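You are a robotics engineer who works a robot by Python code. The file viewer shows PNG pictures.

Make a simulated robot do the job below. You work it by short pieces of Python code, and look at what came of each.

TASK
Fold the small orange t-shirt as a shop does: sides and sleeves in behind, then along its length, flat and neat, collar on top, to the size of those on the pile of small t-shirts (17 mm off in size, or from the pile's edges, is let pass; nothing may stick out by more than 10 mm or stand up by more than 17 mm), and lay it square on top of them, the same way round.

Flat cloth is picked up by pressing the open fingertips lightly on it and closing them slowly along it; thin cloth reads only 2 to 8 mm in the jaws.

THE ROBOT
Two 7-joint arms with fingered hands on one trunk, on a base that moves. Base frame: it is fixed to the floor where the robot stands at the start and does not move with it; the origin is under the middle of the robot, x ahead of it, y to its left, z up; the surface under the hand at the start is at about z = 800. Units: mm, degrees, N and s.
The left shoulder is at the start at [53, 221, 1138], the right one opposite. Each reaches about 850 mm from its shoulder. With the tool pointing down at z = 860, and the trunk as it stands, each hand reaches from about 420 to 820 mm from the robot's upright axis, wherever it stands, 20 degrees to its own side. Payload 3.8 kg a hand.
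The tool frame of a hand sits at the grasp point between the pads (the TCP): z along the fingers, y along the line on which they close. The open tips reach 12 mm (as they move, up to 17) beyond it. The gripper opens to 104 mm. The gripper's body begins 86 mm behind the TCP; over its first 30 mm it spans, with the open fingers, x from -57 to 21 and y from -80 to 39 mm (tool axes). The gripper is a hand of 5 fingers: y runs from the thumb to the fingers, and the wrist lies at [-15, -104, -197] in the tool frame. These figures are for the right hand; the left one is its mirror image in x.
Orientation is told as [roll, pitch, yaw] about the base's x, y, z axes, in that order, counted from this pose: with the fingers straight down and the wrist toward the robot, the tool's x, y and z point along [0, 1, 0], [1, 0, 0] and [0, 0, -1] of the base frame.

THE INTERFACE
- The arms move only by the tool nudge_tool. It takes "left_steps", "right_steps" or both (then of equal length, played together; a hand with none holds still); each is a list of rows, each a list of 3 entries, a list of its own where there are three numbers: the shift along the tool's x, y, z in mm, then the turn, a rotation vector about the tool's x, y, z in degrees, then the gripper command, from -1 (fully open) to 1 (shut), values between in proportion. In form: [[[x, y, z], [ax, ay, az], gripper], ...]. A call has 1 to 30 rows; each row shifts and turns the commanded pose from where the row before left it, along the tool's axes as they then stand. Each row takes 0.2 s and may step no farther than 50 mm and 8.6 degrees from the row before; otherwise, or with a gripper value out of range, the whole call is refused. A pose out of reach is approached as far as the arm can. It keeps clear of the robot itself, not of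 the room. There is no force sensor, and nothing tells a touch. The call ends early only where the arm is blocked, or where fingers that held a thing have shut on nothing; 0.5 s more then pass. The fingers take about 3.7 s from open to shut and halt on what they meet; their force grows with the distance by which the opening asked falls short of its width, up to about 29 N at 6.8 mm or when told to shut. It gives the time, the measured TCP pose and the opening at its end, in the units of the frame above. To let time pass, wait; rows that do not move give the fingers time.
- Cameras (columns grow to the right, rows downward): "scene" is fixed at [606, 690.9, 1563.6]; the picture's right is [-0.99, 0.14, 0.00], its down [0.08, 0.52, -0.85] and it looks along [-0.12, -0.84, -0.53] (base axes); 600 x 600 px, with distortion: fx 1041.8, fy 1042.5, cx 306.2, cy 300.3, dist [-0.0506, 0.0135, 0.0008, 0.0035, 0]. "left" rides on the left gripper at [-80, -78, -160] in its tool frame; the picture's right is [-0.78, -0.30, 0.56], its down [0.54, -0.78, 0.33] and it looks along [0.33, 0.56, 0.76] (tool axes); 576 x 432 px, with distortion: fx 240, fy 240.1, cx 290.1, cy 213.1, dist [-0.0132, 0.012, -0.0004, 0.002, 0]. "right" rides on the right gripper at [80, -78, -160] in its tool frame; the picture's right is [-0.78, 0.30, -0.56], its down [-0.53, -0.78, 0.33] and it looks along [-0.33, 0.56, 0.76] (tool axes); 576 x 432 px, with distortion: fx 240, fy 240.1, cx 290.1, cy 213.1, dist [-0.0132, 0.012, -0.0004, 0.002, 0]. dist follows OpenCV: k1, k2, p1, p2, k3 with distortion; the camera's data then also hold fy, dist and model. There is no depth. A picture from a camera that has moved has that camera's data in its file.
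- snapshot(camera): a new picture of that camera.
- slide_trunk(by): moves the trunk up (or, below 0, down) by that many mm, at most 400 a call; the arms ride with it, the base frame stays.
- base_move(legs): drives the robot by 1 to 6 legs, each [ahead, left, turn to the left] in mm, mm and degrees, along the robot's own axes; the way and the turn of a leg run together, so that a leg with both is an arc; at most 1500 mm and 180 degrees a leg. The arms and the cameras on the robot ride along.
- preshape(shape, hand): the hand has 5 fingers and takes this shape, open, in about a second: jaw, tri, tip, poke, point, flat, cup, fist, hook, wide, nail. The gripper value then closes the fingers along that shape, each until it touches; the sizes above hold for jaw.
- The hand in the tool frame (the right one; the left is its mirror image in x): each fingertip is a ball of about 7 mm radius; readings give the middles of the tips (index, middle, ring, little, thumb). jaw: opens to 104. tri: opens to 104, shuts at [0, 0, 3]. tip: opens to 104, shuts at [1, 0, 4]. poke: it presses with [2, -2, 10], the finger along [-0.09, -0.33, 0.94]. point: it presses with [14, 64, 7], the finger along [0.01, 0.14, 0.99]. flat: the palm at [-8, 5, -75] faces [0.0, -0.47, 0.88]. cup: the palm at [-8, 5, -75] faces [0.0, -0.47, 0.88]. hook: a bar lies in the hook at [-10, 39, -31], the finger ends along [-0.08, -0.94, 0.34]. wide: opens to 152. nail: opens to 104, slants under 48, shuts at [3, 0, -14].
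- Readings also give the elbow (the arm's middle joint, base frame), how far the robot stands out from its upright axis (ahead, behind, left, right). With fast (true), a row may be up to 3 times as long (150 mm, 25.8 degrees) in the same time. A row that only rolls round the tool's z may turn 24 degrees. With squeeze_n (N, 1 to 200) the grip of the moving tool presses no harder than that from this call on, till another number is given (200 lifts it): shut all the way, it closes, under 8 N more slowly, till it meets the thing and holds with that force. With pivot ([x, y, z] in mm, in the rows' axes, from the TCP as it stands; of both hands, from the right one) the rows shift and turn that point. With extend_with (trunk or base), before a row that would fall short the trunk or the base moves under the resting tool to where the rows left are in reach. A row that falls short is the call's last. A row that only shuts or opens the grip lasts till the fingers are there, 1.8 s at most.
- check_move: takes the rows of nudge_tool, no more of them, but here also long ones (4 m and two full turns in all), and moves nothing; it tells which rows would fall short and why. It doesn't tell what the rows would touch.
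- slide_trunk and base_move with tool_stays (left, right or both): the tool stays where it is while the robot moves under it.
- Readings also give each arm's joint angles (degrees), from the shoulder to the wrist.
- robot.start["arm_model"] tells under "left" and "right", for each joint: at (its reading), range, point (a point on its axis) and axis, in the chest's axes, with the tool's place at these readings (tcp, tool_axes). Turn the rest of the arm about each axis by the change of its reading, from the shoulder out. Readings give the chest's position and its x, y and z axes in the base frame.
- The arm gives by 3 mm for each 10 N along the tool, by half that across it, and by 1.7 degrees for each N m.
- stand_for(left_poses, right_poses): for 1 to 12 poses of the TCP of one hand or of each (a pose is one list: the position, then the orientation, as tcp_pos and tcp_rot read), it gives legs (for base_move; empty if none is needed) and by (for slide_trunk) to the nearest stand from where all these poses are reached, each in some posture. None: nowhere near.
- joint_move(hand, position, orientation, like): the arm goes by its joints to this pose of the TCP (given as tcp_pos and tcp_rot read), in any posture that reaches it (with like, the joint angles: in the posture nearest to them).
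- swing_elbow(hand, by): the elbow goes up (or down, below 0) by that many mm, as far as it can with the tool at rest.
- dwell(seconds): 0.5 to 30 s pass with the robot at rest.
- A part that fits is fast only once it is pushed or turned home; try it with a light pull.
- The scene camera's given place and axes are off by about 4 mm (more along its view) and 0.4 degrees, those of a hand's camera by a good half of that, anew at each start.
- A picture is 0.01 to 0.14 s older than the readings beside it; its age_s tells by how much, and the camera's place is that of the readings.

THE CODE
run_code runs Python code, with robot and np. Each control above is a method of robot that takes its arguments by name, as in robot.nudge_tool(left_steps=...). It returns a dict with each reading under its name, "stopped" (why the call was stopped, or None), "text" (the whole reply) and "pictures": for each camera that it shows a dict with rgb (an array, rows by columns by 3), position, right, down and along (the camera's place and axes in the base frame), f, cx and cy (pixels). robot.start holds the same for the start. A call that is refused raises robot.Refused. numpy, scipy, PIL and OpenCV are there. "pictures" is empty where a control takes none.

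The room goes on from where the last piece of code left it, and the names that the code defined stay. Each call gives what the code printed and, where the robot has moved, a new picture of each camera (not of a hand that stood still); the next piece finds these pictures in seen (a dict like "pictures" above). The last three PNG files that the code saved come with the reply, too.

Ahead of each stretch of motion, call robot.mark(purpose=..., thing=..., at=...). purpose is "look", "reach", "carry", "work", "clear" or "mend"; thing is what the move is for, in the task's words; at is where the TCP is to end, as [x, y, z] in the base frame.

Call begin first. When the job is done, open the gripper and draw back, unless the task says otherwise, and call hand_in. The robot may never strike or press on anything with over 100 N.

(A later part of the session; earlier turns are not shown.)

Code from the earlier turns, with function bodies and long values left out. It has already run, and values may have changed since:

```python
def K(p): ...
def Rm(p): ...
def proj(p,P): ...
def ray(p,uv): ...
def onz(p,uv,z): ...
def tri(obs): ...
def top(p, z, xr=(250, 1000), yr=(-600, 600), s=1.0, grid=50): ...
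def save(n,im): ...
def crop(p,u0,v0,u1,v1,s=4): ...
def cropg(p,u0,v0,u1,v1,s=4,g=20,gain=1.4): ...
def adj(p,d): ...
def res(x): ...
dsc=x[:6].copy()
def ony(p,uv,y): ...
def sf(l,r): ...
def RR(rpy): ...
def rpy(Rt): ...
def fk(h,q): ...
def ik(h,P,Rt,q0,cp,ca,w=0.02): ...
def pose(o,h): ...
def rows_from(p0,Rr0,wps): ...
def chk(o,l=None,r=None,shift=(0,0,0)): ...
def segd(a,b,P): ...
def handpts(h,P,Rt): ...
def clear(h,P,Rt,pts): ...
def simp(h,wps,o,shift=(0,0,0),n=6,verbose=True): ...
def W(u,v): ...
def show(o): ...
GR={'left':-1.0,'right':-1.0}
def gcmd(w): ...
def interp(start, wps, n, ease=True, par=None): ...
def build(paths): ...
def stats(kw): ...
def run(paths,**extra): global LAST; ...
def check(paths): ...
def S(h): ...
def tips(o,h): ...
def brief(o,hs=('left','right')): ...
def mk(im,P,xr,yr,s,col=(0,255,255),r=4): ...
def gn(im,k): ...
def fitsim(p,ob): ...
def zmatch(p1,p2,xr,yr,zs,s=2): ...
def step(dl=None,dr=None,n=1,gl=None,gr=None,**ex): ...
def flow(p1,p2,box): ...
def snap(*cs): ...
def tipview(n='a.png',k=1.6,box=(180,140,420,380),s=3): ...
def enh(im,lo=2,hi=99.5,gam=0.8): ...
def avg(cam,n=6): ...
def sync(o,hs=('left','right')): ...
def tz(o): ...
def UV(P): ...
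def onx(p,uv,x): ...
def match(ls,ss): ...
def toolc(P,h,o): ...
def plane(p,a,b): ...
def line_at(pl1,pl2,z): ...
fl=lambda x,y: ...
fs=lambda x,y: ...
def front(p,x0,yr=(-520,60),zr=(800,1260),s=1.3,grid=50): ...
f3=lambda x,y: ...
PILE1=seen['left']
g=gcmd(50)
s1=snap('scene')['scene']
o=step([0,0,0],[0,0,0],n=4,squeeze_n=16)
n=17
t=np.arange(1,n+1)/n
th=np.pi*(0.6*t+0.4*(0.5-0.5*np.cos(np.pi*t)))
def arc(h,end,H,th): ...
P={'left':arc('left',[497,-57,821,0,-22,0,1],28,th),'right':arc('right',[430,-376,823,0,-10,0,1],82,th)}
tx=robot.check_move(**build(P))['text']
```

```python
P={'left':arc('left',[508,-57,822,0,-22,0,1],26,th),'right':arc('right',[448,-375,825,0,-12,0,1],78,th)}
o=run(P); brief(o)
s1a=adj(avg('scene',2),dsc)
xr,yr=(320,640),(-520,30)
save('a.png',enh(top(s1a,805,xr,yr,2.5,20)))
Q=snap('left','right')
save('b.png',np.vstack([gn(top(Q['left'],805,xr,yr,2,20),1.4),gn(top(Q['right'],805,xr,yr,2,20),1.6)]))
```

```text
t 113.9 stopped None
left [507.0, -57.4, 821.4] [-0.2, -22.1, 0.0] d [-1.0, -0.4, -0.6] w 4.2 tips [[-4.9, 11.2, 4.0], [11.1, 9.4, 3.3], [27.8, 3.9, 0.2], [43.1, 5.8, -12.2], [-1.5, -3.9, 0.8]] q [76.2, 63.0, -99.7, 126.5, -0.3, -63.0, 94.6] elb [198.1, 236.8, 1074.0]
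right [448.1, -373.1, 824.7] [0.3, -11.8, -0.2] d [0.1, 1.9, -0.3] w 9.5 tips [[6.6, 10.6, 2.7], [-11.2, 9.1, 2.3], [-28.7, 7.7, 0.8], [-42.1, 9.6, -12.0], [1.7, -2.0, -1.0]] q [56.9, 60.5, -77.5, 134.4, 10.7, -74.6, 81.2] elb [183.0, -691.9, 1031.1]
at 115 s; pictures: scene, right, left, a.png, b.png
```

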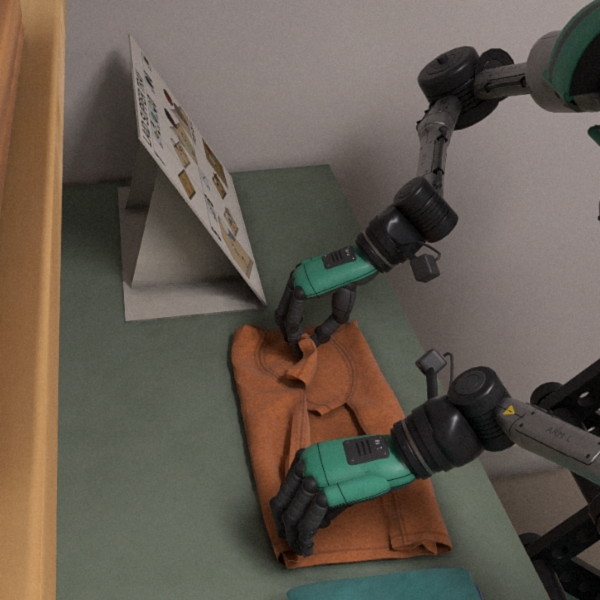

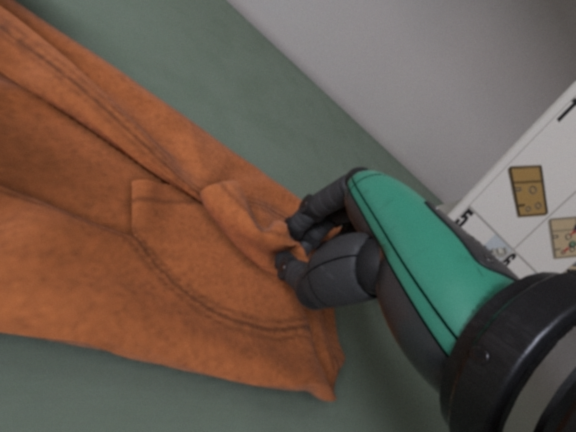

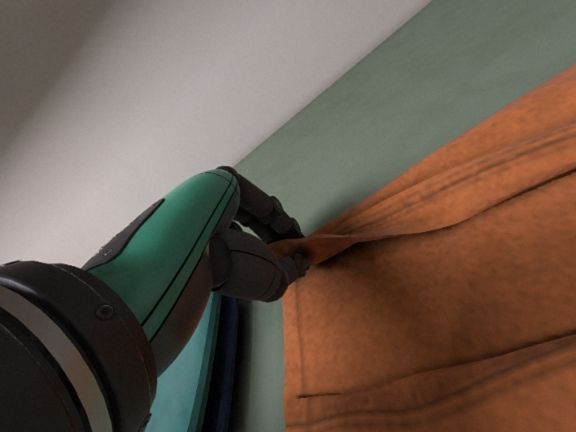

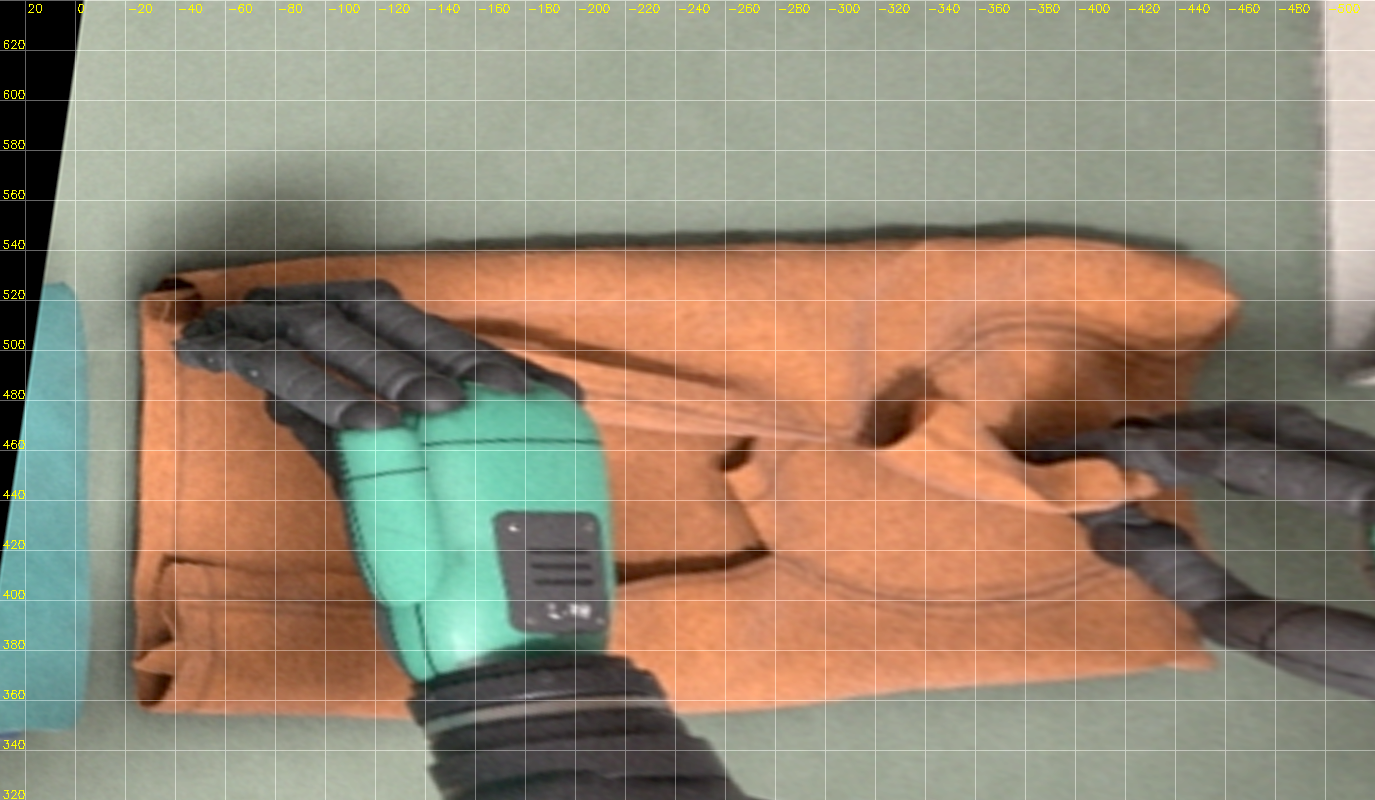

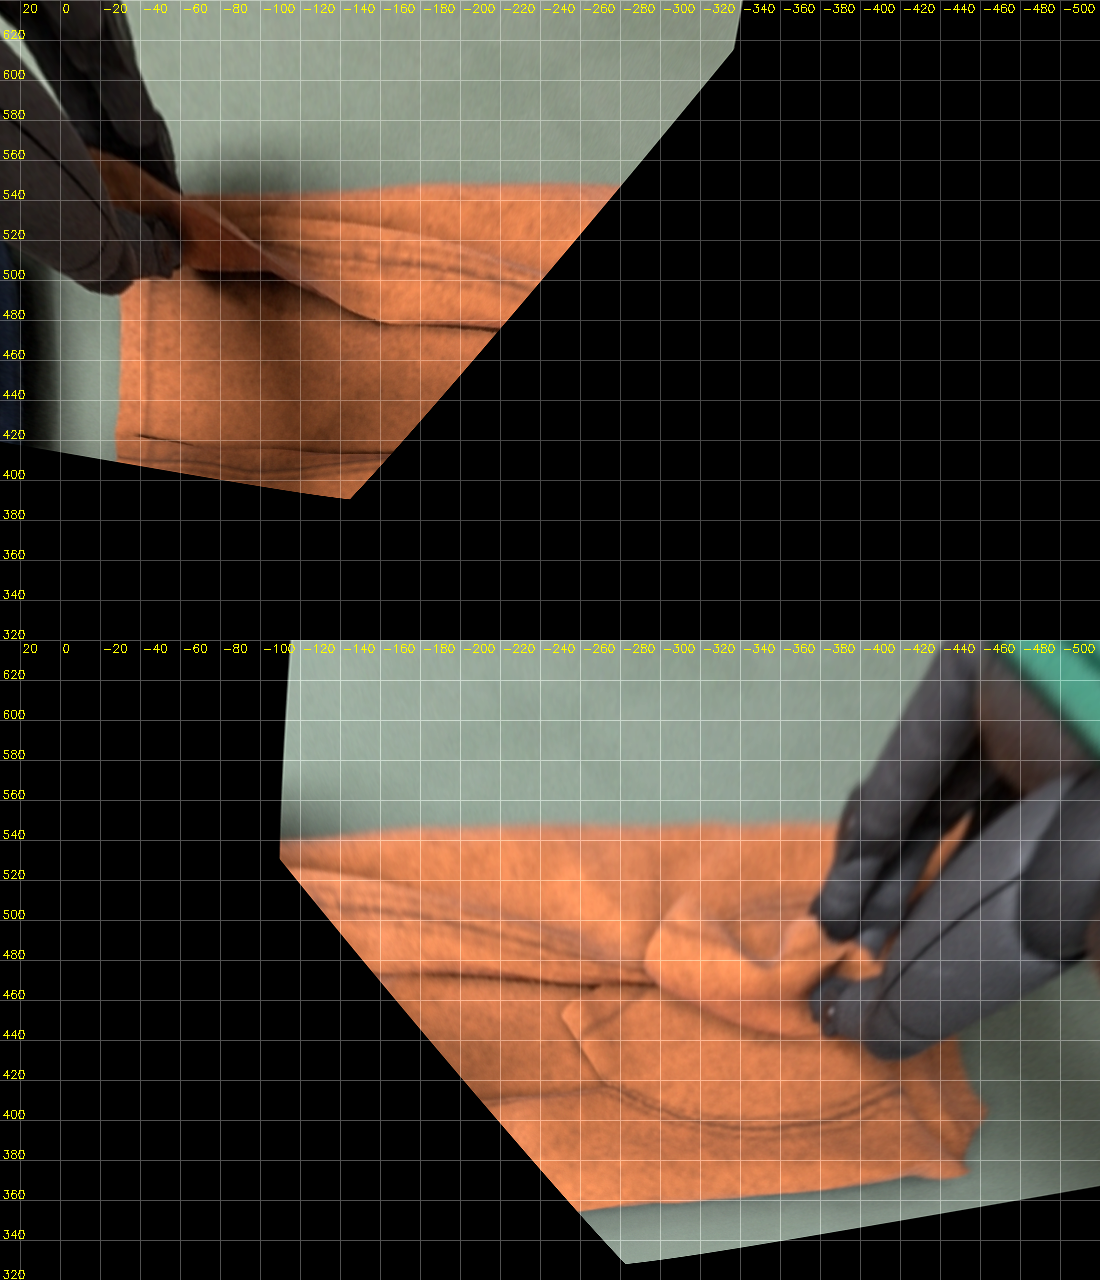

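```python
robot.mark(purpose='work',thing='small orange t-shirt',at=[434,-379,823])
P={'left':interp(S('left'),[[495,-54,821,0,-26,0,1]],4),'right':interp(S('right'),[[435,-378,824,0,-15,8,1]],4)}
tx=robot.check_move(**build(P))['text']; print(tx.split('\n')[0],stats(build(P)))
if 'short' not in tx:
    o=run(P); brief(o)
    s1=avg('scene',2); s1a=adj(s1,dsc)
    save('a.png',enh(top(s1a,805,xr,yr,2.5,20)))
    save('b.png',np.hstack([enh(crop(s1,220,300,380,460,4)),gn(crop(snap('right')['right'],180,150,340,310,4),1.7)]))
```

```text
every row is in reach {'left_steps': (4, np.float64(4.0), np.float64(1.2)), 'right_steps': (4, np.float64(4.0), np.float64(2.5))}
t 116.1 stopped None
left [494.8, -54.5, 821.0] [0.2, -26.0, -0.3] d [-0.2, -0.5, 0.0] w 3.9 tips [[-4.9, 11.2, 4.0], [11.1, 9.4, 3.3], [28.7, 2.8, -0.5], [43.1, 5.8, -12.2], [-1.5, -3.9, 0.8]] q [73.3, 64.7, -100.7, 129.0, -8.9, -64.7, 98.1] elb [186.9, 241.0, 1069.0]
right [434.9, -375.8, 823.4] [0.3, -14.8, 7.9] d [-0.1, 2.2, -0.6] w 9.5 tips [[6.6, 10.6, 2.7], [-11.2, 9.1, 2.3], [-28.7, 7.7, 0.8], [-42.1, 9.6, -12.0], [1.7, -2.0, -1.0]] q [54.9, 67.1, -78.9, 137.6, 6.0, -64.2, 79.0] elb [157.9, -709.8, 1046.1]
at 116 s; pictures: scene, right, left, a.png, b.png
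```

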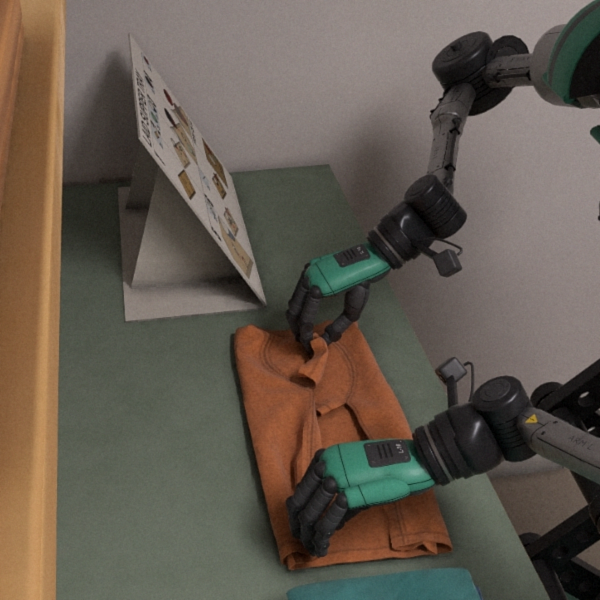

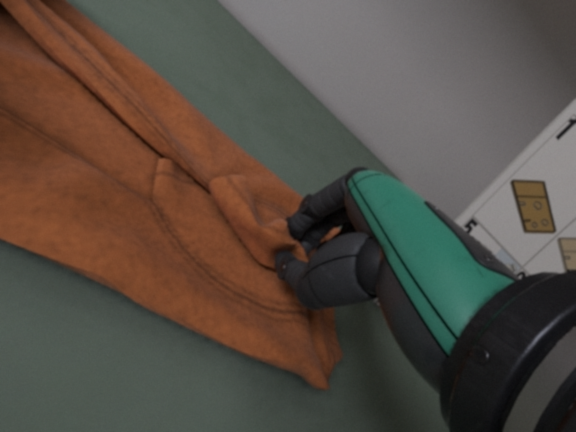

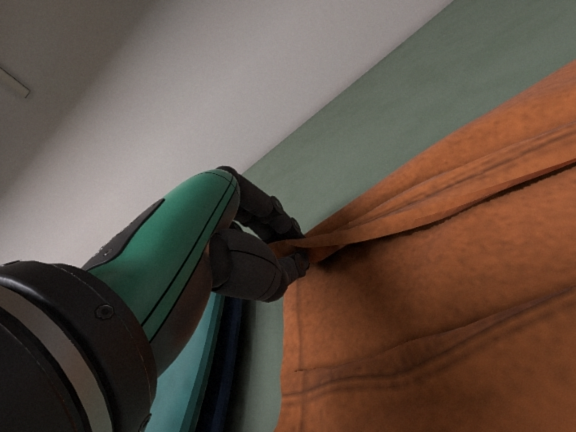

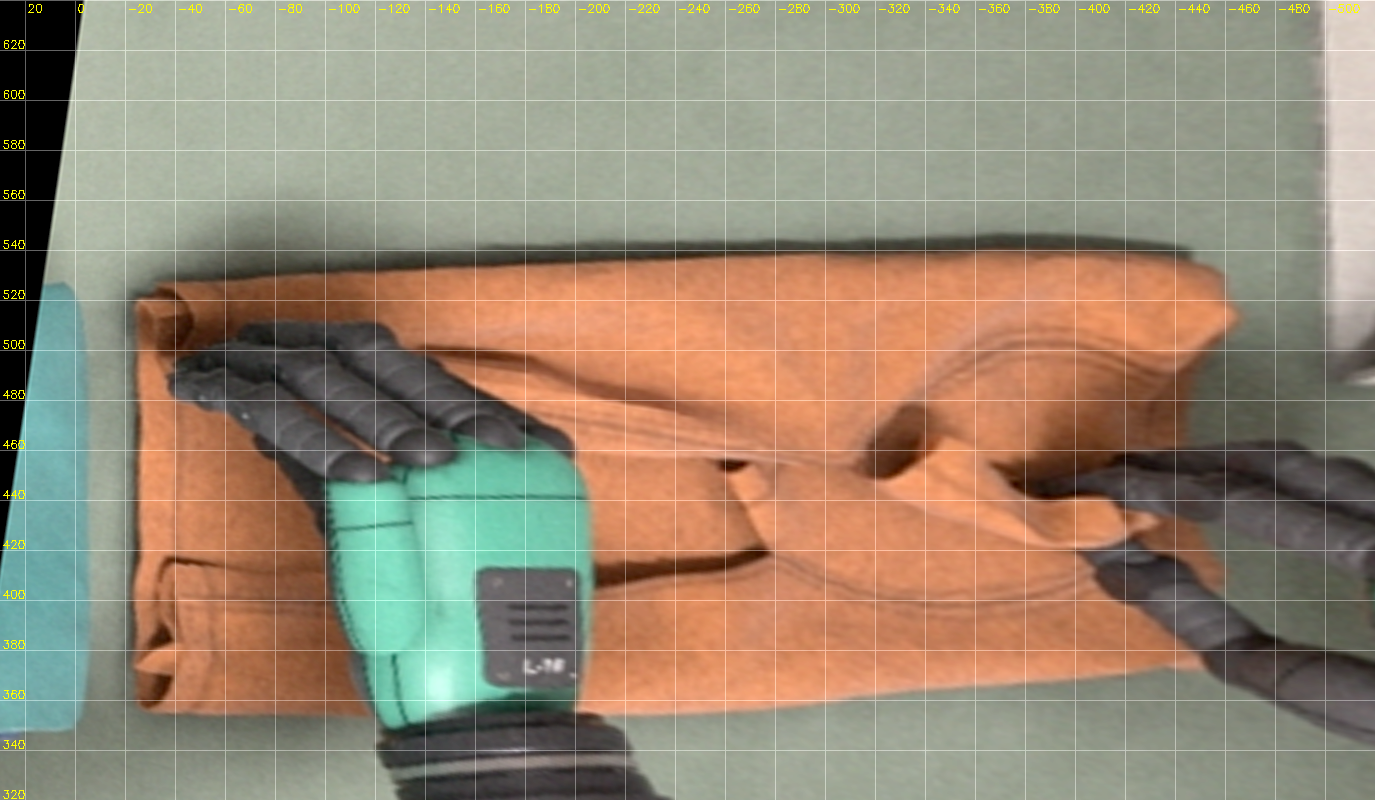

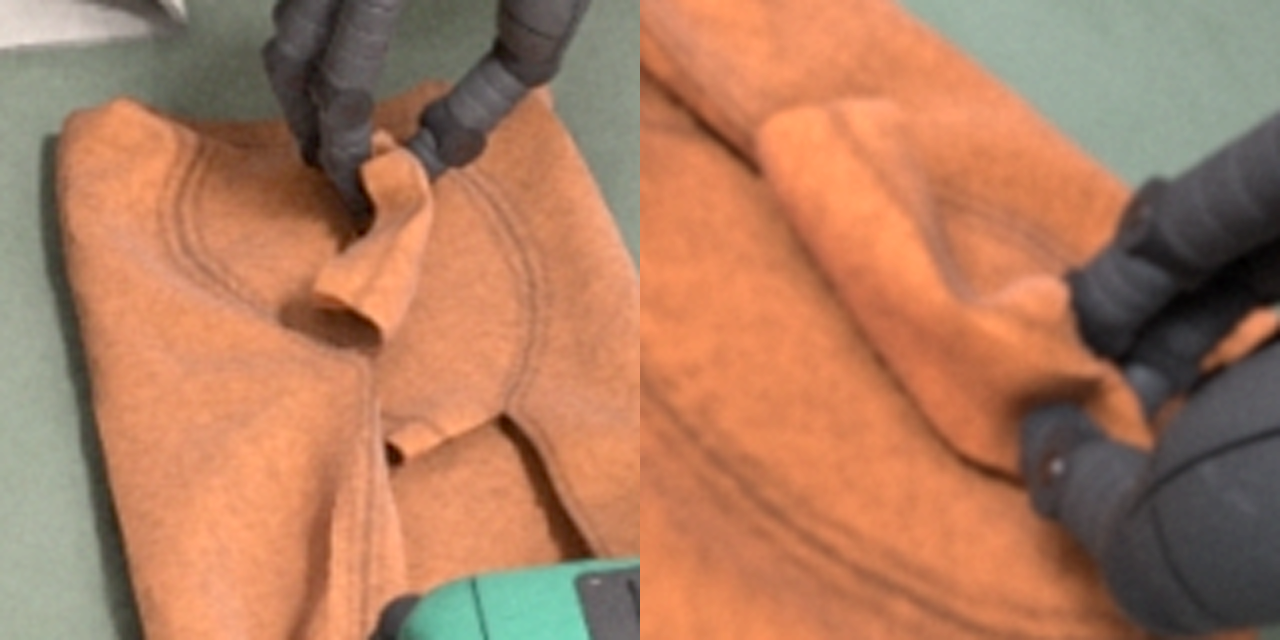

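```python
robot.mark(purpose='clear',thing='small orange t-shirt',at=[400,-300,900])
gl,gr=gcmd(30),gcmd(32)
A0={'left':interp(S('left'),[[496,-54,825,0,-14,0,gl]],4,ease=False),'right':interp(S('right'),[[438,-372,825,0,-4,8,gr]],4,ease=False)}
A0['left'][:,6]=gl; A0['right'][:,6]=gr
A1={'left':interp(list(A0['left'][-1]),[[470,-56,824,0,-8,0,gl],[448,-58,828,0,-5,-3,gl],[470,-60,900,0,0,-25,gl]],12,par=[0,1,2,4.5]),
    'right':interp(list(A0['right'][-1]),[[418,-352,824,0,0,8,gr],[388,-338,826,0,3,10,gr],[405,-300,900,0,3,30,gr]],12,par=[0,1,2,4.5])}
P={h:np.vstack([A0[h],A1[h]]) for h in A0}
tx=robot.check_move(**build(P))['text']; print(tx.split('\n')[0],stats(build(P)))
if 'short' not in tx:
    o=run(P,squeeze_n=7); brief(o)
    s1=avg('scene',2); s1a=adj(s1,dsc)
    save('a.png',enh(top(s1a,805,xr,yr,2.5,20)))
    Q=snap('left','right')
    save('b.png',np.vstack([gn(top(Q['left'],805,xr,yr,2,20),1.4),gn(top(Q['right'],805,xr,yr,2,20),1.6)]))
```

```text
every row is in reach {'left_steps': (16, np.float64(14.7), np.float64(4.0)), 'right_steps': (16, np.float64(17.1), np.float64(3.7))}
t 119.8 stopped None
left [469.6, -60.3, 900.0] [0.1, -0.2, -25.2] d [-0.4, -0.3, 0.0] w 30.5 tips [[-6.2, 21.7, 3.3], [11.0, 23.2, 3.6], [28.1, 22.2, 0.0], [42.5, 23.8, -12.2], [-0.6, -23.1, 2.5]] q [93.3, 70.6, -92.2, 127.2, 61.3, -54.8, 39.9] elb [177.1, 255.2, 1127.0]
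right [404.4, -298.2, 900.1] [-0.2, 3.0, 30.2] d [-0.6, 1.8, 0.1] w 31.9 tips [[5.8, 23.4, 3.9], [-10.9, 22.6, 4.0], [-28.7, 23.5, 0.1], [-42.5, 25.4, -11.9], [0.3, -23.6, 3.4]] q [73.5, 53.6, -72.6, 134.7, 51.8, -75.1, 49.3] elb [234.0, -671.1, 1063.9]
at 120 s; pictures: scene, right, left, a.png, b.png
```

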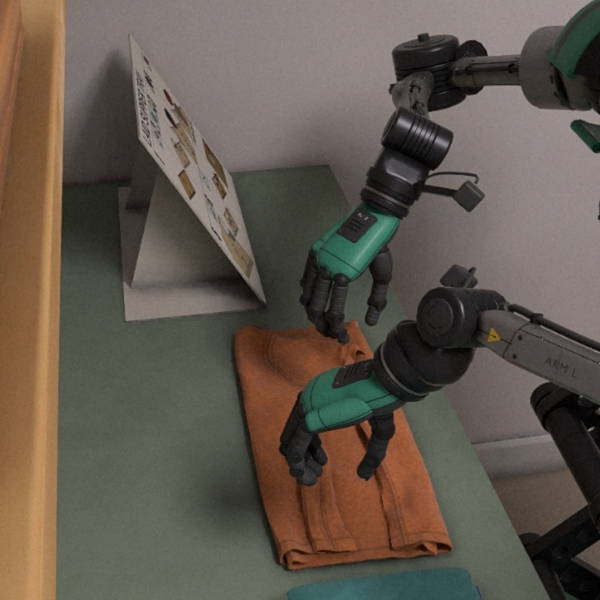

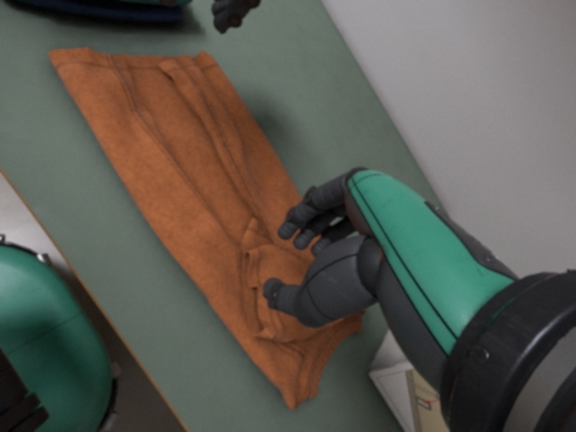

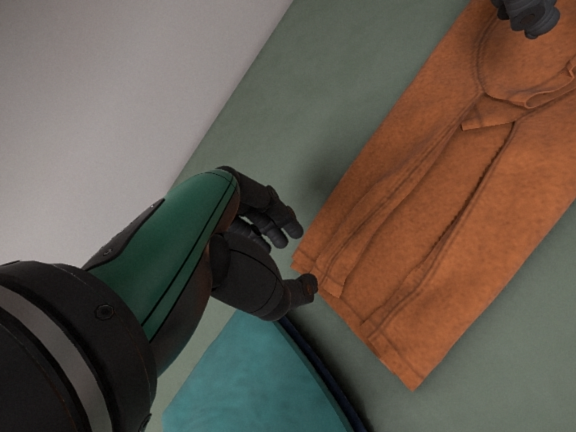

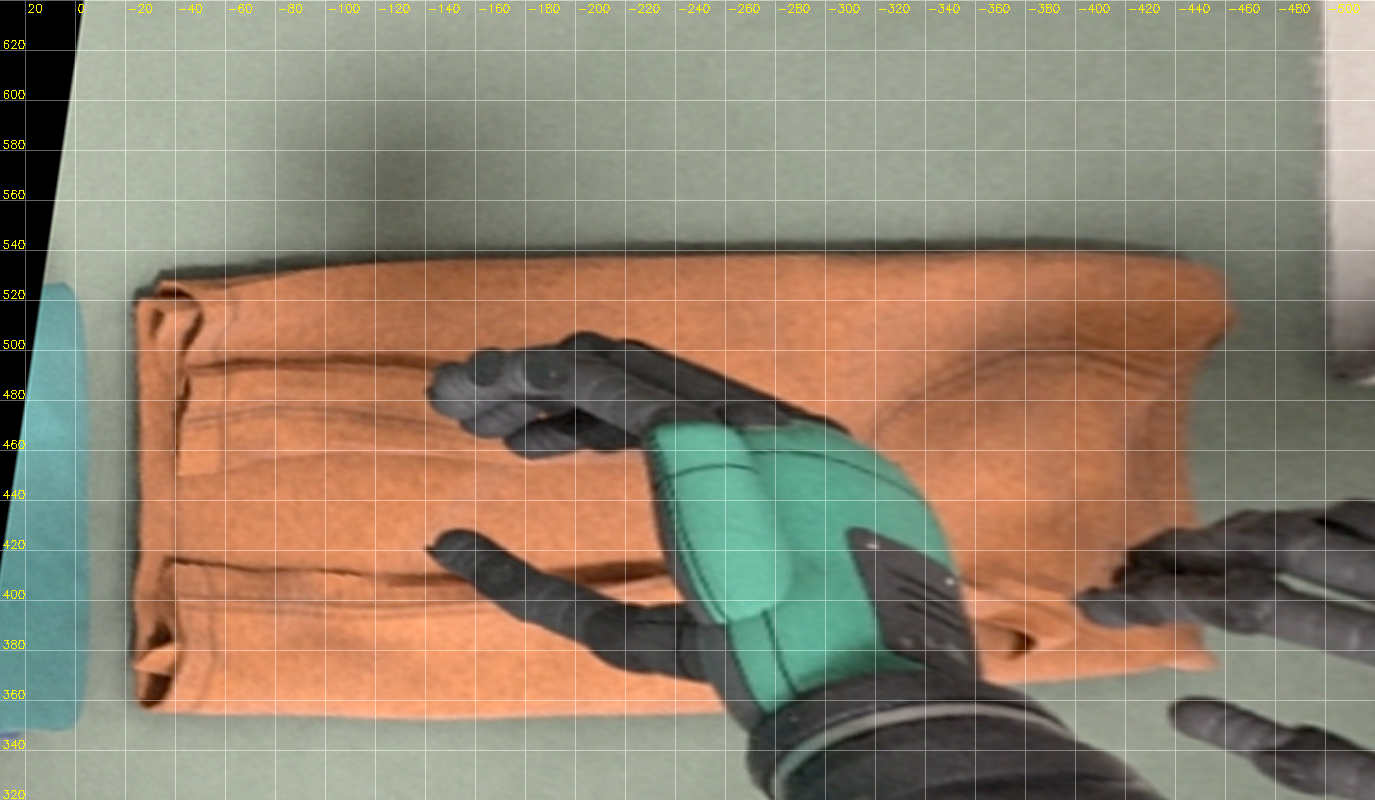

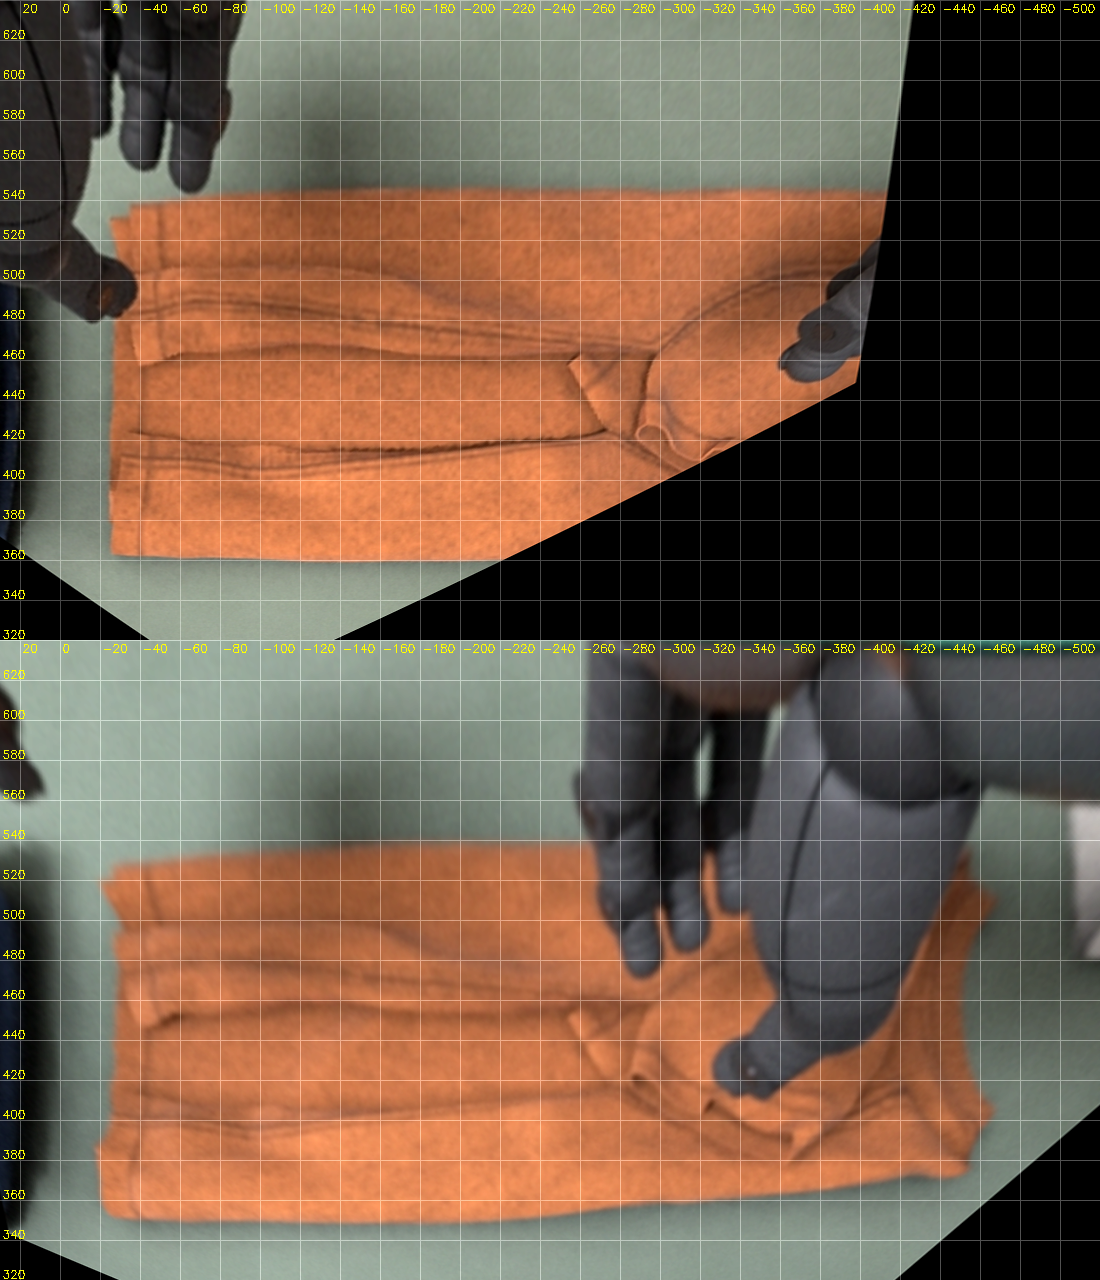

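```python
import inspect
sc=avg('scene',6); sc2=adj(sc,dsc)
L=avg('left',4); R=avg('right',4)
save('a.png',np.hstack([gn(L['rgb'],1.4),gn(R['rgb'],1.4)]))
xr=(280,620); yr=(-520,320)
save('b.png',np.vstack([gn(top(sc2,803,xr,yr,1.5),1.2),gn(top(L,803,xr,yr,1.5),1.4)]))
save('c.png',sc['rgb'])
print(o['text'])
```

```text
t: 119.8
left_tcp_pos: [469.6, -60.3, 900.0]
left_tcp_rot: [0.1, -0.2, -25.2]
left_grip_width: 30.5
left_shape: jaw
left_fingertips: [[-6.2, 21.7, 3.3], [11.0, 23.2, 3.6], [28.1, 22.2, 0.0], [42.5, 23.8, -12.2], [-0.6, -23.1, 2.5]]
left_joint angles: [93.3, 70.6, -92.2, 127.2, 61.3, -54.8, 39.9]
left_elbow: [177.1, 255.2, 1127.0]
right_tcp_pos: [404.4, -298.2, 900.1]
right_tcp_rot: [-0.2, 3.0, 30.2]
right_grip_width: 31.9
right_shape: jaw
right_fingertips: [[5.8, 23.4, 3.9], [-10.9, 22.6, 4.0], [-28.7, 23.5, 0.1], [-42.5, 25.4, -11.9], [0.3, -23.6, 3.4]]
right_joint angles: [73.5, 53.6, -72.6, 134.7, 51.8, -75.1, 49.3]
right_elbow: [234.0, -671.1, 1063.9]
left joints allow a turn about the tool's z of: [200.0, -130.0]
right joints allow a turn about the tool's z of: [150.0, -220.0]
trunk travel left (down, up): [-218.0, 238.0]
robot x, y, heading: [1.4, -232.3, -0.2]
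stands out: [530.0, 320.0, 550.0, 500.0]
chest position: [13.5, -231.0, 1145.1]
chest axes: [[0.9888, 0.0, -0.1492], [0.0, 1.0, -0.0002], [0.1492, 0.0002, 0.9888]]
at 120 s; pictures: a.png, b.png, c.png
```

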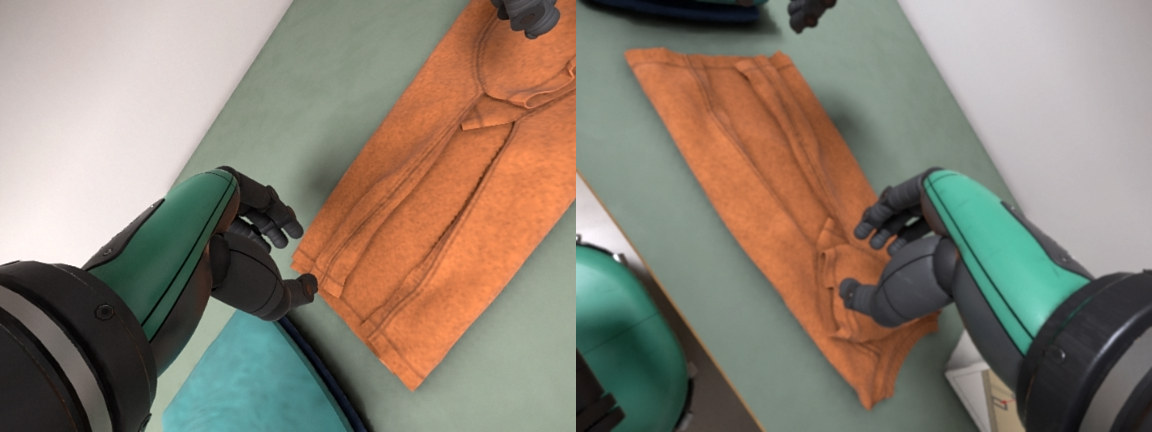

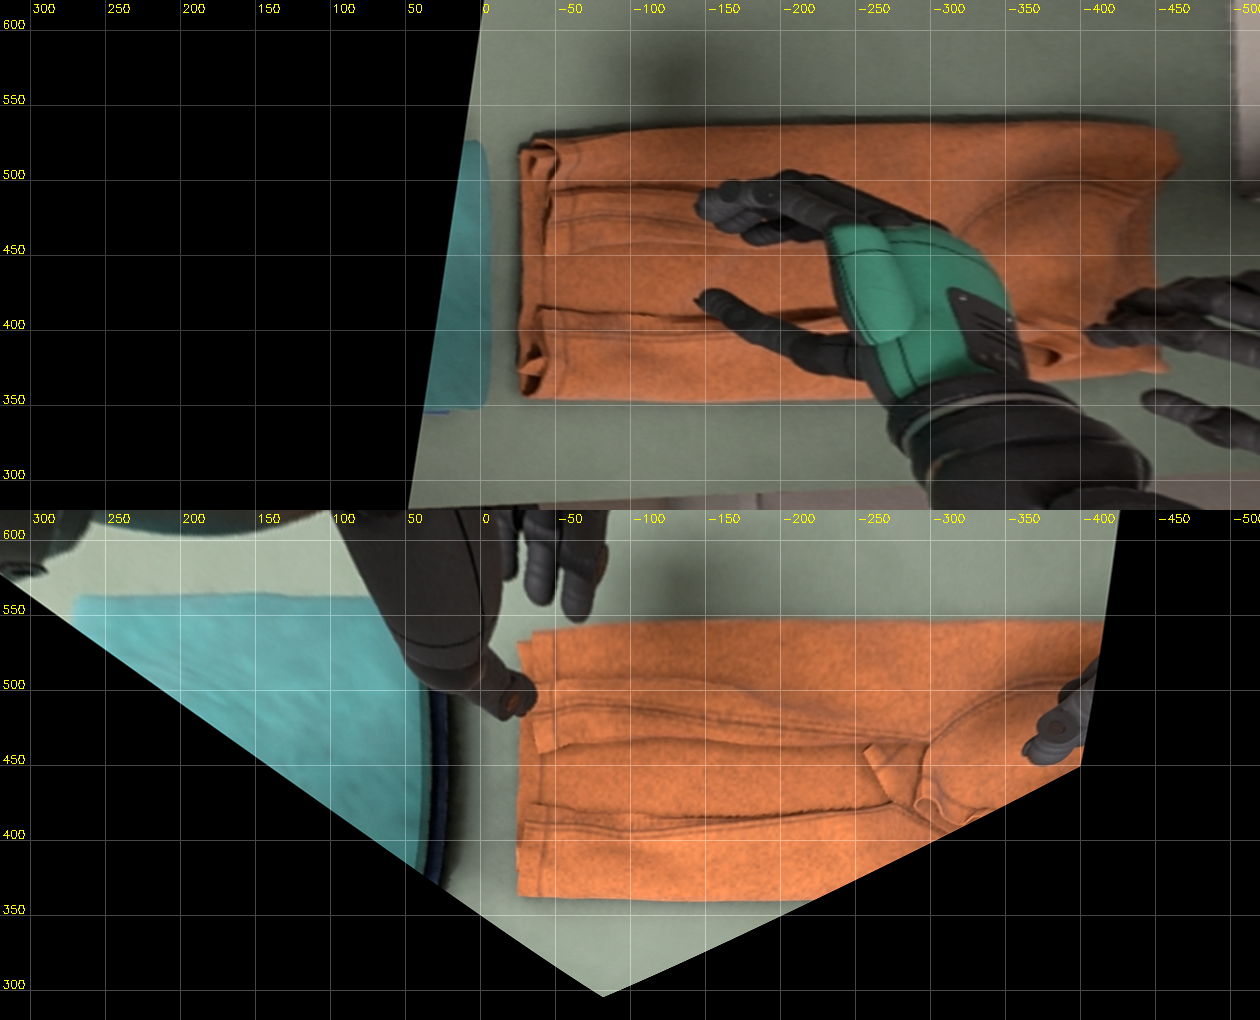

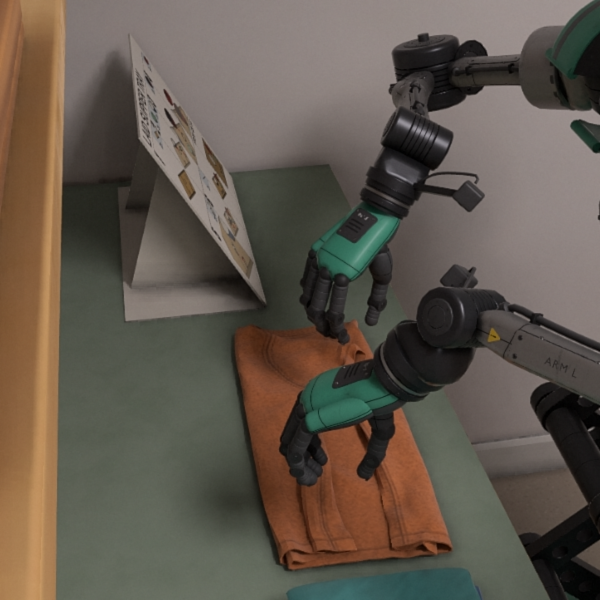

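```python
def seq(x,yaw):
    return [[x,-45,860,0,0,yaw],[x,-45,808,0,0,yaw],[x,-20,980,0,0,yaw],[x,-200,970,0,0,yaw],[x,-350,810,0,0,yaw],[x,-250,1060,0,0,yaw],[x,20,1070,0,0,yaw],[x,215,850,0,0,yaw],[x,260,900,0,0,yaw]]
for sh in (100,140):
    print('shift',sh)
    o_=dict(o)
    for h,x,yaw in(('left',500,-90),('right',378,90)):
        o_[h+'_tcp_pos']=(np.array(o[h+'_tcp_pos'])+[0,sh,0]).tolist()
        simp(h,seq(x,yaw),o_,shift=(0,sh,0))
print(robot.start['arm_model']['left'])
xr=(330,560); yr=(-130,60)
save('a.png',np.hstack([gn(top(sc2,803,xr,yr,3,25),1.3),gn(top(R,803,xr,yr,3,25),1.5)]))
save('b.png',gn(crop(sc,230,400,490,600,4),1.4))
```

```text
shift 100
left [500, -45, 860, 0, 0, -90] err 0.0 [85.0, 46.0, -86.0, 93.0, 109.0, -60.0, -52.0] elb [272.0, 279.0, 1090.0] {'fore': 532, 'wrist': 514, 'neck': 449, 'hand': 405}
left [500, -45, 808, 0, 0, -90] err 0.0 [81.0, 44.0, -88.0, 90.0, 107.0, -55.0, -56.0] elb [272.0, 272.0, 1069.0] {'fore': 528, 'wrist': 510, 'neck': 446, 'hand': 405}
left [500, -20, 980, 0, 0, -90] err 0.0 [96.0, 50.0, -80.0, 95.0, 115.0, -72.0, -47.0] elb [264.0, 294.0, 1133.0] {'fore': 534, 'wrist': 516, 'neck': 452, 'hand': 409}
left [500, -200, 970, 0, 0, -90] err 0.0 [98.0, 23.0, -84.0, 85.0, 108.0, -63.0, -32.0] elb [333.0, 177.0, 1138.0] {'fore': 399, 'wrist': 381, 'neck': 310, 'hand': 256}
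left [500, -350, 810, 0, 0, -90] err 0.0 [84.0, -8.0, -92.0, 50.0, 101.0, -50.0, -40.0] elb [328.0, 19.0, 1065.0] {'fore': 229, 'wrist': 211, 'neck': 143, 'hand': 104}
left [500, -250, 1060, 0, 0, -90] err 0.0 [106.0, 12.0, -80.0, 74.0, 111.0, -70.0, -29.0] elb [341.0, 124.0, 1181.0] {'fore': 252, 'wrist': 234, 'neck': 164, 'hand': 117}
left [500, 20, 1070, 0, 0, -90] err 0.0 [102.0, 51.0, -73.0, 90.0, 120.0, -84.0, -47.0] elb [258.0, 299.0, 1159.0] {'fore': 425, 'wrist': 407, 'neck': 324, 'hand': 262}
left [500, 215, 850, 0, 0, -90] err 0.0 [80.0, 66.0, -79.0, 76.0, 122.0, -77.0, -87.0] elb [191.0, 346.0, 1098.0] {'fore': 653, 'wrist': 635, 'neck': 561, 'hand': 510}
left [500, 260, 900, 0, 0, -90] err 0.0 [84.0, 68.0, -77.0, 71.0, 122.0, -87.0, -89.0] elb [186.0, 350.0, 1112.0] {'fore': 797, 'wrist': 779, 'neck': 715, 'hand': 673}
right [378, -45, 860, 0, 0, 90] err 0.0 [74.0, 28.0, -79.0, 110.0, 77.0, -60.0, -13.0] elb [301.0, -465.0, 1031.0] {'fore': 237, 'wrist': 320, 'neck': 312, 'hand': 303}
right [378, -45, 808, 0, 0, 90] err 0.0 [69.0, 28.0, -82.0, 107.0, 73.0, -55.0, -16.0] elb [292.0, -463.0, 1011.0] {'fore': 233, 'wrist': 340, 'neck': 355, 'hand': 391}
right [378, -20, 980, 0, 0, 90] err 0.0 [85.0, 22.0, -71.0, 109.0, 86.0, -71.0, -6.0] elb [329.0, -434.0, 1083.0] {'fore': 234, 'wrist': 351, 'neck': 366, 'hand': 399}
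right [378, -200, 970, 0, 0, 90] err 0.0 [76.0, 56.0, -61.0, 124.0, 101.0, -72.0, -26.0] elb [231.0, -578.0, 1082.0] {'fore': 247, 'wrist': 273, 'neck': 288, 'hand': 284}
right [378, -350, 810, 0, 0, 90] err 0.0 [56.0, 77.0, -67.0, 116.0, 108.0, -57.0, -65.0] elb [127.0, -631.0, 1087.0] {'fore': 150, 'wrist': 132, 'neck': 140, 'hand': 119}
right [378, -250, 1060, 0, 0, 90] err 0.0 [85.0, 61.0, -54.0, 121.0, 115.0, -82.0, -28.0] elb [216.0, -595.0, 1119.0] {'fore': 175, 'wrist': 157, 'neck': 166, 'hand': 146}
right [378, 20, 1070, 0, 0, 90] err 0.0 [99.0, 13.0, -69.0, 98.0, 96.0, -73.0, -4.0] elb [344.0, -389.0, 1151.0] {'fore': 270, 'wrist': 311, 'neck': 325, 'hand': 311}
right [378, 215, 850, 0, 0, 90] err 11.4 [82.0, -20.0, -90.0, 60.0, 81.0, -48.0, -12.0] elb [307.0, -224.0, 1066.0] {'fore': 282, 'wrist': 483, 'neck': 498, 'hand': 520}
right [378, 260, 900, 0, 0, 90] err 39.7 [88.0, -20.0, -90.0, 64.0, 83.0, -43.0, -7.0] elb [313.0, -224.0, 1092.0] {'fore': 362, 'wrist': 576, 'neck': 591, 'hand': 658}
shift 140
left [500, -45, 860, 0, 0, -90] err 0.0 [85.0, 40.0, -86.0, 92.0, 106.0, -58.0, -47.0] elb [289.0, 297.0, 1087.0] {'fore': 532, 'wrist': 514, 'neck': 449, 'hand': 405}
left [500, -45, 808, 0, 0, -90] err 0.0 [81.0, 39.0, -88.0, 88.0, 105.0, -54.0, -51.0] elb [288.0, 290.0, 1065.0] {'fore': 528, 'wrist': 510, 'neck': 446, 'hand': 405}
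left [500, -20, 980, 0, 0, -90] err 0.0 [96.0, 44.0, -80.0, 94.0, 113.0, -70.0, -43.0] elb [282.0, 313.0, 1133.0] {'fore': 534, 'wrist': 516, 'neck': 452, 'hand': 409}
left [500, -200, 970, 0, 0, -90] err 0.0 [98.0, 16.0, -84.0, 79.0, 106.0, -62.0, -30.0] elb [341.0, 183.0, 1139.0] {'fore': 399, 'wrist': 381, 'neck': 310, 'hand': 256}
left [500, -350, 810, 0, 0, -90] err 0.0 [83.0, -20.0, -90.0, 34.0, 103.0, -52.0, -46.0] elb [307.0, 3.0, 1066.0] {'fore': 230, 'wrist': 212, 'neck': 143, 'hand': 104}
left [500, -250, 1060, 0, 0, -90] err 0.0 [106.0, 5.0, -79.0, 67.0, 109.0, -70.0, -28.0] elb [343.0, 125.0, 1182.0] {'fore': 252, 'wrist': 234, 'neck': 164, 'hand': 117}
left [500, 20, 1070, 0, 0, -90] err 0.0 [101.0, 46.0, -73.0, 90.0, 118.0, -82.0, -43.0] elb [274.0, 322.0, 1159.0] {'fore': 425, 'wrist': 407, 'neck': 324, 'hand': 262}
left [500, 215, 850, 0, 0, -90] err 0.0 [79.0, 65.0, -78.0, 82.0, 120.0, -74.0, -81.0] elb [195.0, 383.0, 1094.0] {'fore': 653, 'wrist': 635, 'neck': 561, 'hand': 510}
left [500, 260, 900, 0, 0, -90] err 0.0 [83.0, 68.0, -76.0, 78.0, 121.0, -83.0, -83.0] elb [187.0, 390.0, 1110.0] {'fore': 797, 'wrist': 779, 'neck': 715, 'hand': 673}
right [378, -45, 860, 0, 0, 90] err 0.0 [73.0, 36.0, -77.0, 115.0, 80.0, -60.0, -17.0] elb [284.0, -459.0, 1035.0] {'fore': 253, 'wrist': 340, 'neck': 341, 'hand': 330}
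right [378, -45, 808, 0, 0, 90] err 0.0 [68.0, 35.0, -81.0, 111.0, 76.0, -55.0, -20.0] elb [276.0, -457.0, 1015.0] {'fore': 248, 'wrist': 340, 'neck': 355, 'hand': 391}
right [378, -20, 980, 0, 0, 90] err 0.0 [84.0, 29.0, -70.0, 114.0, 89.0, -70.0, -9.0] elb [315.0, -431.0, 1084.0] {'fore': 250, 'wrist': 351, 'neck': 366, 'hand': 399}
right [378, -200, 970, 0, 0, 90] err 0.0 [75.0, 63.0, -60.0, 125.0, 106.0, -72.0, -32.0] elb [201.0, -561.0, 1092.0] {'fore': 263, 'wrist': 273, 'neck': 288, 'hand': 284}
right [378, -350, 810, 0, 0, 90] err 0.0 [56.0, 82.0, -68.0, 113.0, 114.0, -59.0, -73.0] elb [111.0, -597.0, 1101.0] {'fore': 150, 'wrist': 132, 'neck': 140, 'hand': 119}
right [378, -250, 1060, 0, 0, 90] err 0.0 [84.0, 68.0, -53.0, 120.0, 119.0, -83.0, -35.0] elb [186.0, -573.0, 1124.0] {'fore': 175, 'wrist': 157, 'neck': 166, 'hand': 146}
right [378, 20, 1070, 0, 0, 90] err 0.0 [98.0, 20.0, -68.0, 104.0, 98.0, -74.0, -5.0] elb [337.0, -386.0, 1148.0] {'fore': 280, 'wrist': 311, 'neck': 325, 'hand': 311}
right [378, 215, 850, 0, 0, 90] err 0.0 [82.0, -15.0, -89.0, 67.0, 80.0, -52.0, -11.0] elb [317.0, -209.0, 1062.0] {'fore': 284, 'wrist': 483, 'neck': 498, 'hand': 520}
right [378, 260, 900, 0, 0, 90] err 13.0 [90.0, -20.0, -90.0, 62.0, 87.0, -49.0, -9.0] elb [314.0, -184.0, 1102.0] {'fore': 372, 'wrist': 597, 'neck': 612, 'hand': 658}
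{'at': [103.55, 22.11, -69.57, 89.97, 60.55, -96.65, 60.87], 'range': [[-66.0, 170.0], [-23.0, 147.0], [-147.0, 147.0], [2.0, 144.0], [-164.0, 164.0], [-115.0, 115.0], [-172.0, 172.0]], 'point': [[39.7, 152.2, 0.2], [39.7, 221.2, 0.2], [118.6, 254.2, 19.2], [310.4, 305.4, 76.1], [364.5, 225.5, 126.8], [422.8, 31.9, 221.0], [461.8, 32.1, 182.3]], 'axis': [[0.0, -1.0, 0.0001], [-0.2345, 0.0001, 0.9721], [-0.9007, -0.3763, -0.2172], [0.3474, -0.3234, -0.8802], [-0.2614, 0.868, -0.4222], [-0.6133, -0.4871, -0.6217], [-0.71, -0.0048, 0.7042]], 'slides': [False, False, False, False, False, False, False], 'tcp': [554.5, 17.9, 40.7], 'tool_axes': [[-0.0037, 1.0, 0.0031], [0.9897, 0.0032, 0.1433], [0.1433, 0.0036, -0.9897]]}
at 120 s; pictures: a.png, b.png
```

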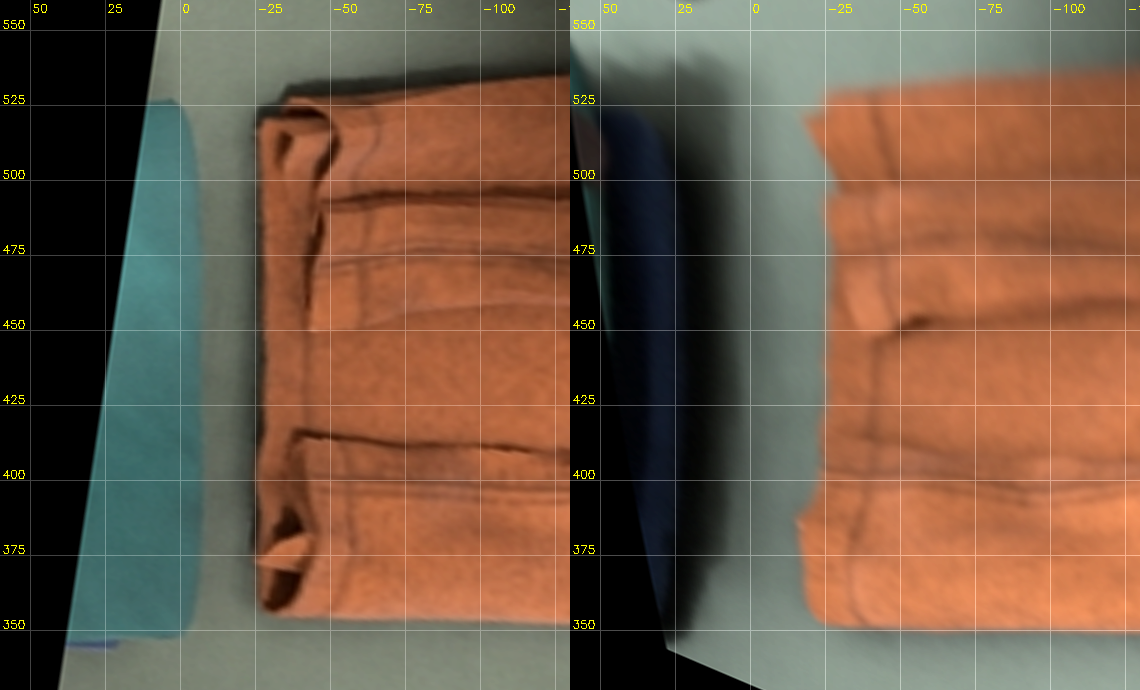

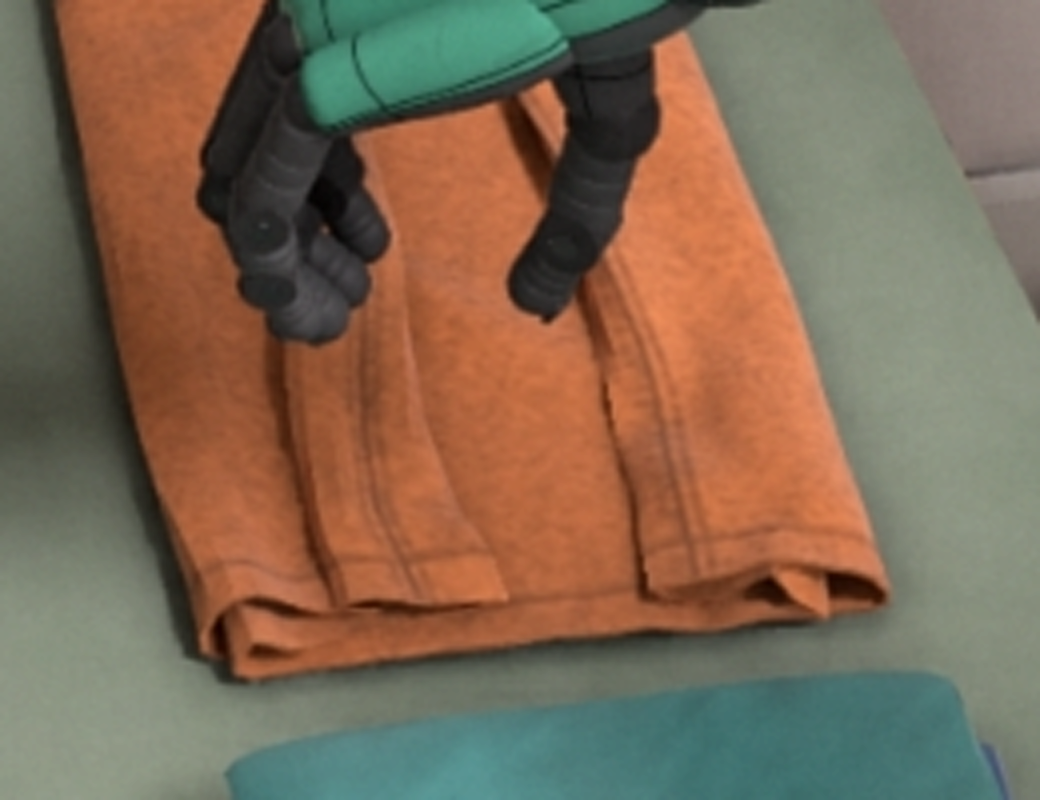

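```python
g50=gcmd(50)
PL=interp(S('left'),[[492,-50,880,0,-0.5,-70,g50],[499,-47,832,0,-1,-90,g50]],14,par=[0,0.6,1])
PR=interp(S('right'),[[385,-130,885,0,2.6,70,g50],[377,-47,832,0,2.3,90,g50]],14,par=[0,0.6,1])
P={'left':PL,'right':PR}
check(P)
```

```text
{'left_steps': (14, np.float64(9.6), np.float64(6.2)), 'right_steps': (14, np.float64(24.0), np.float64(5.6))}
every row is in reach
at 120 s; pictures: scene
```

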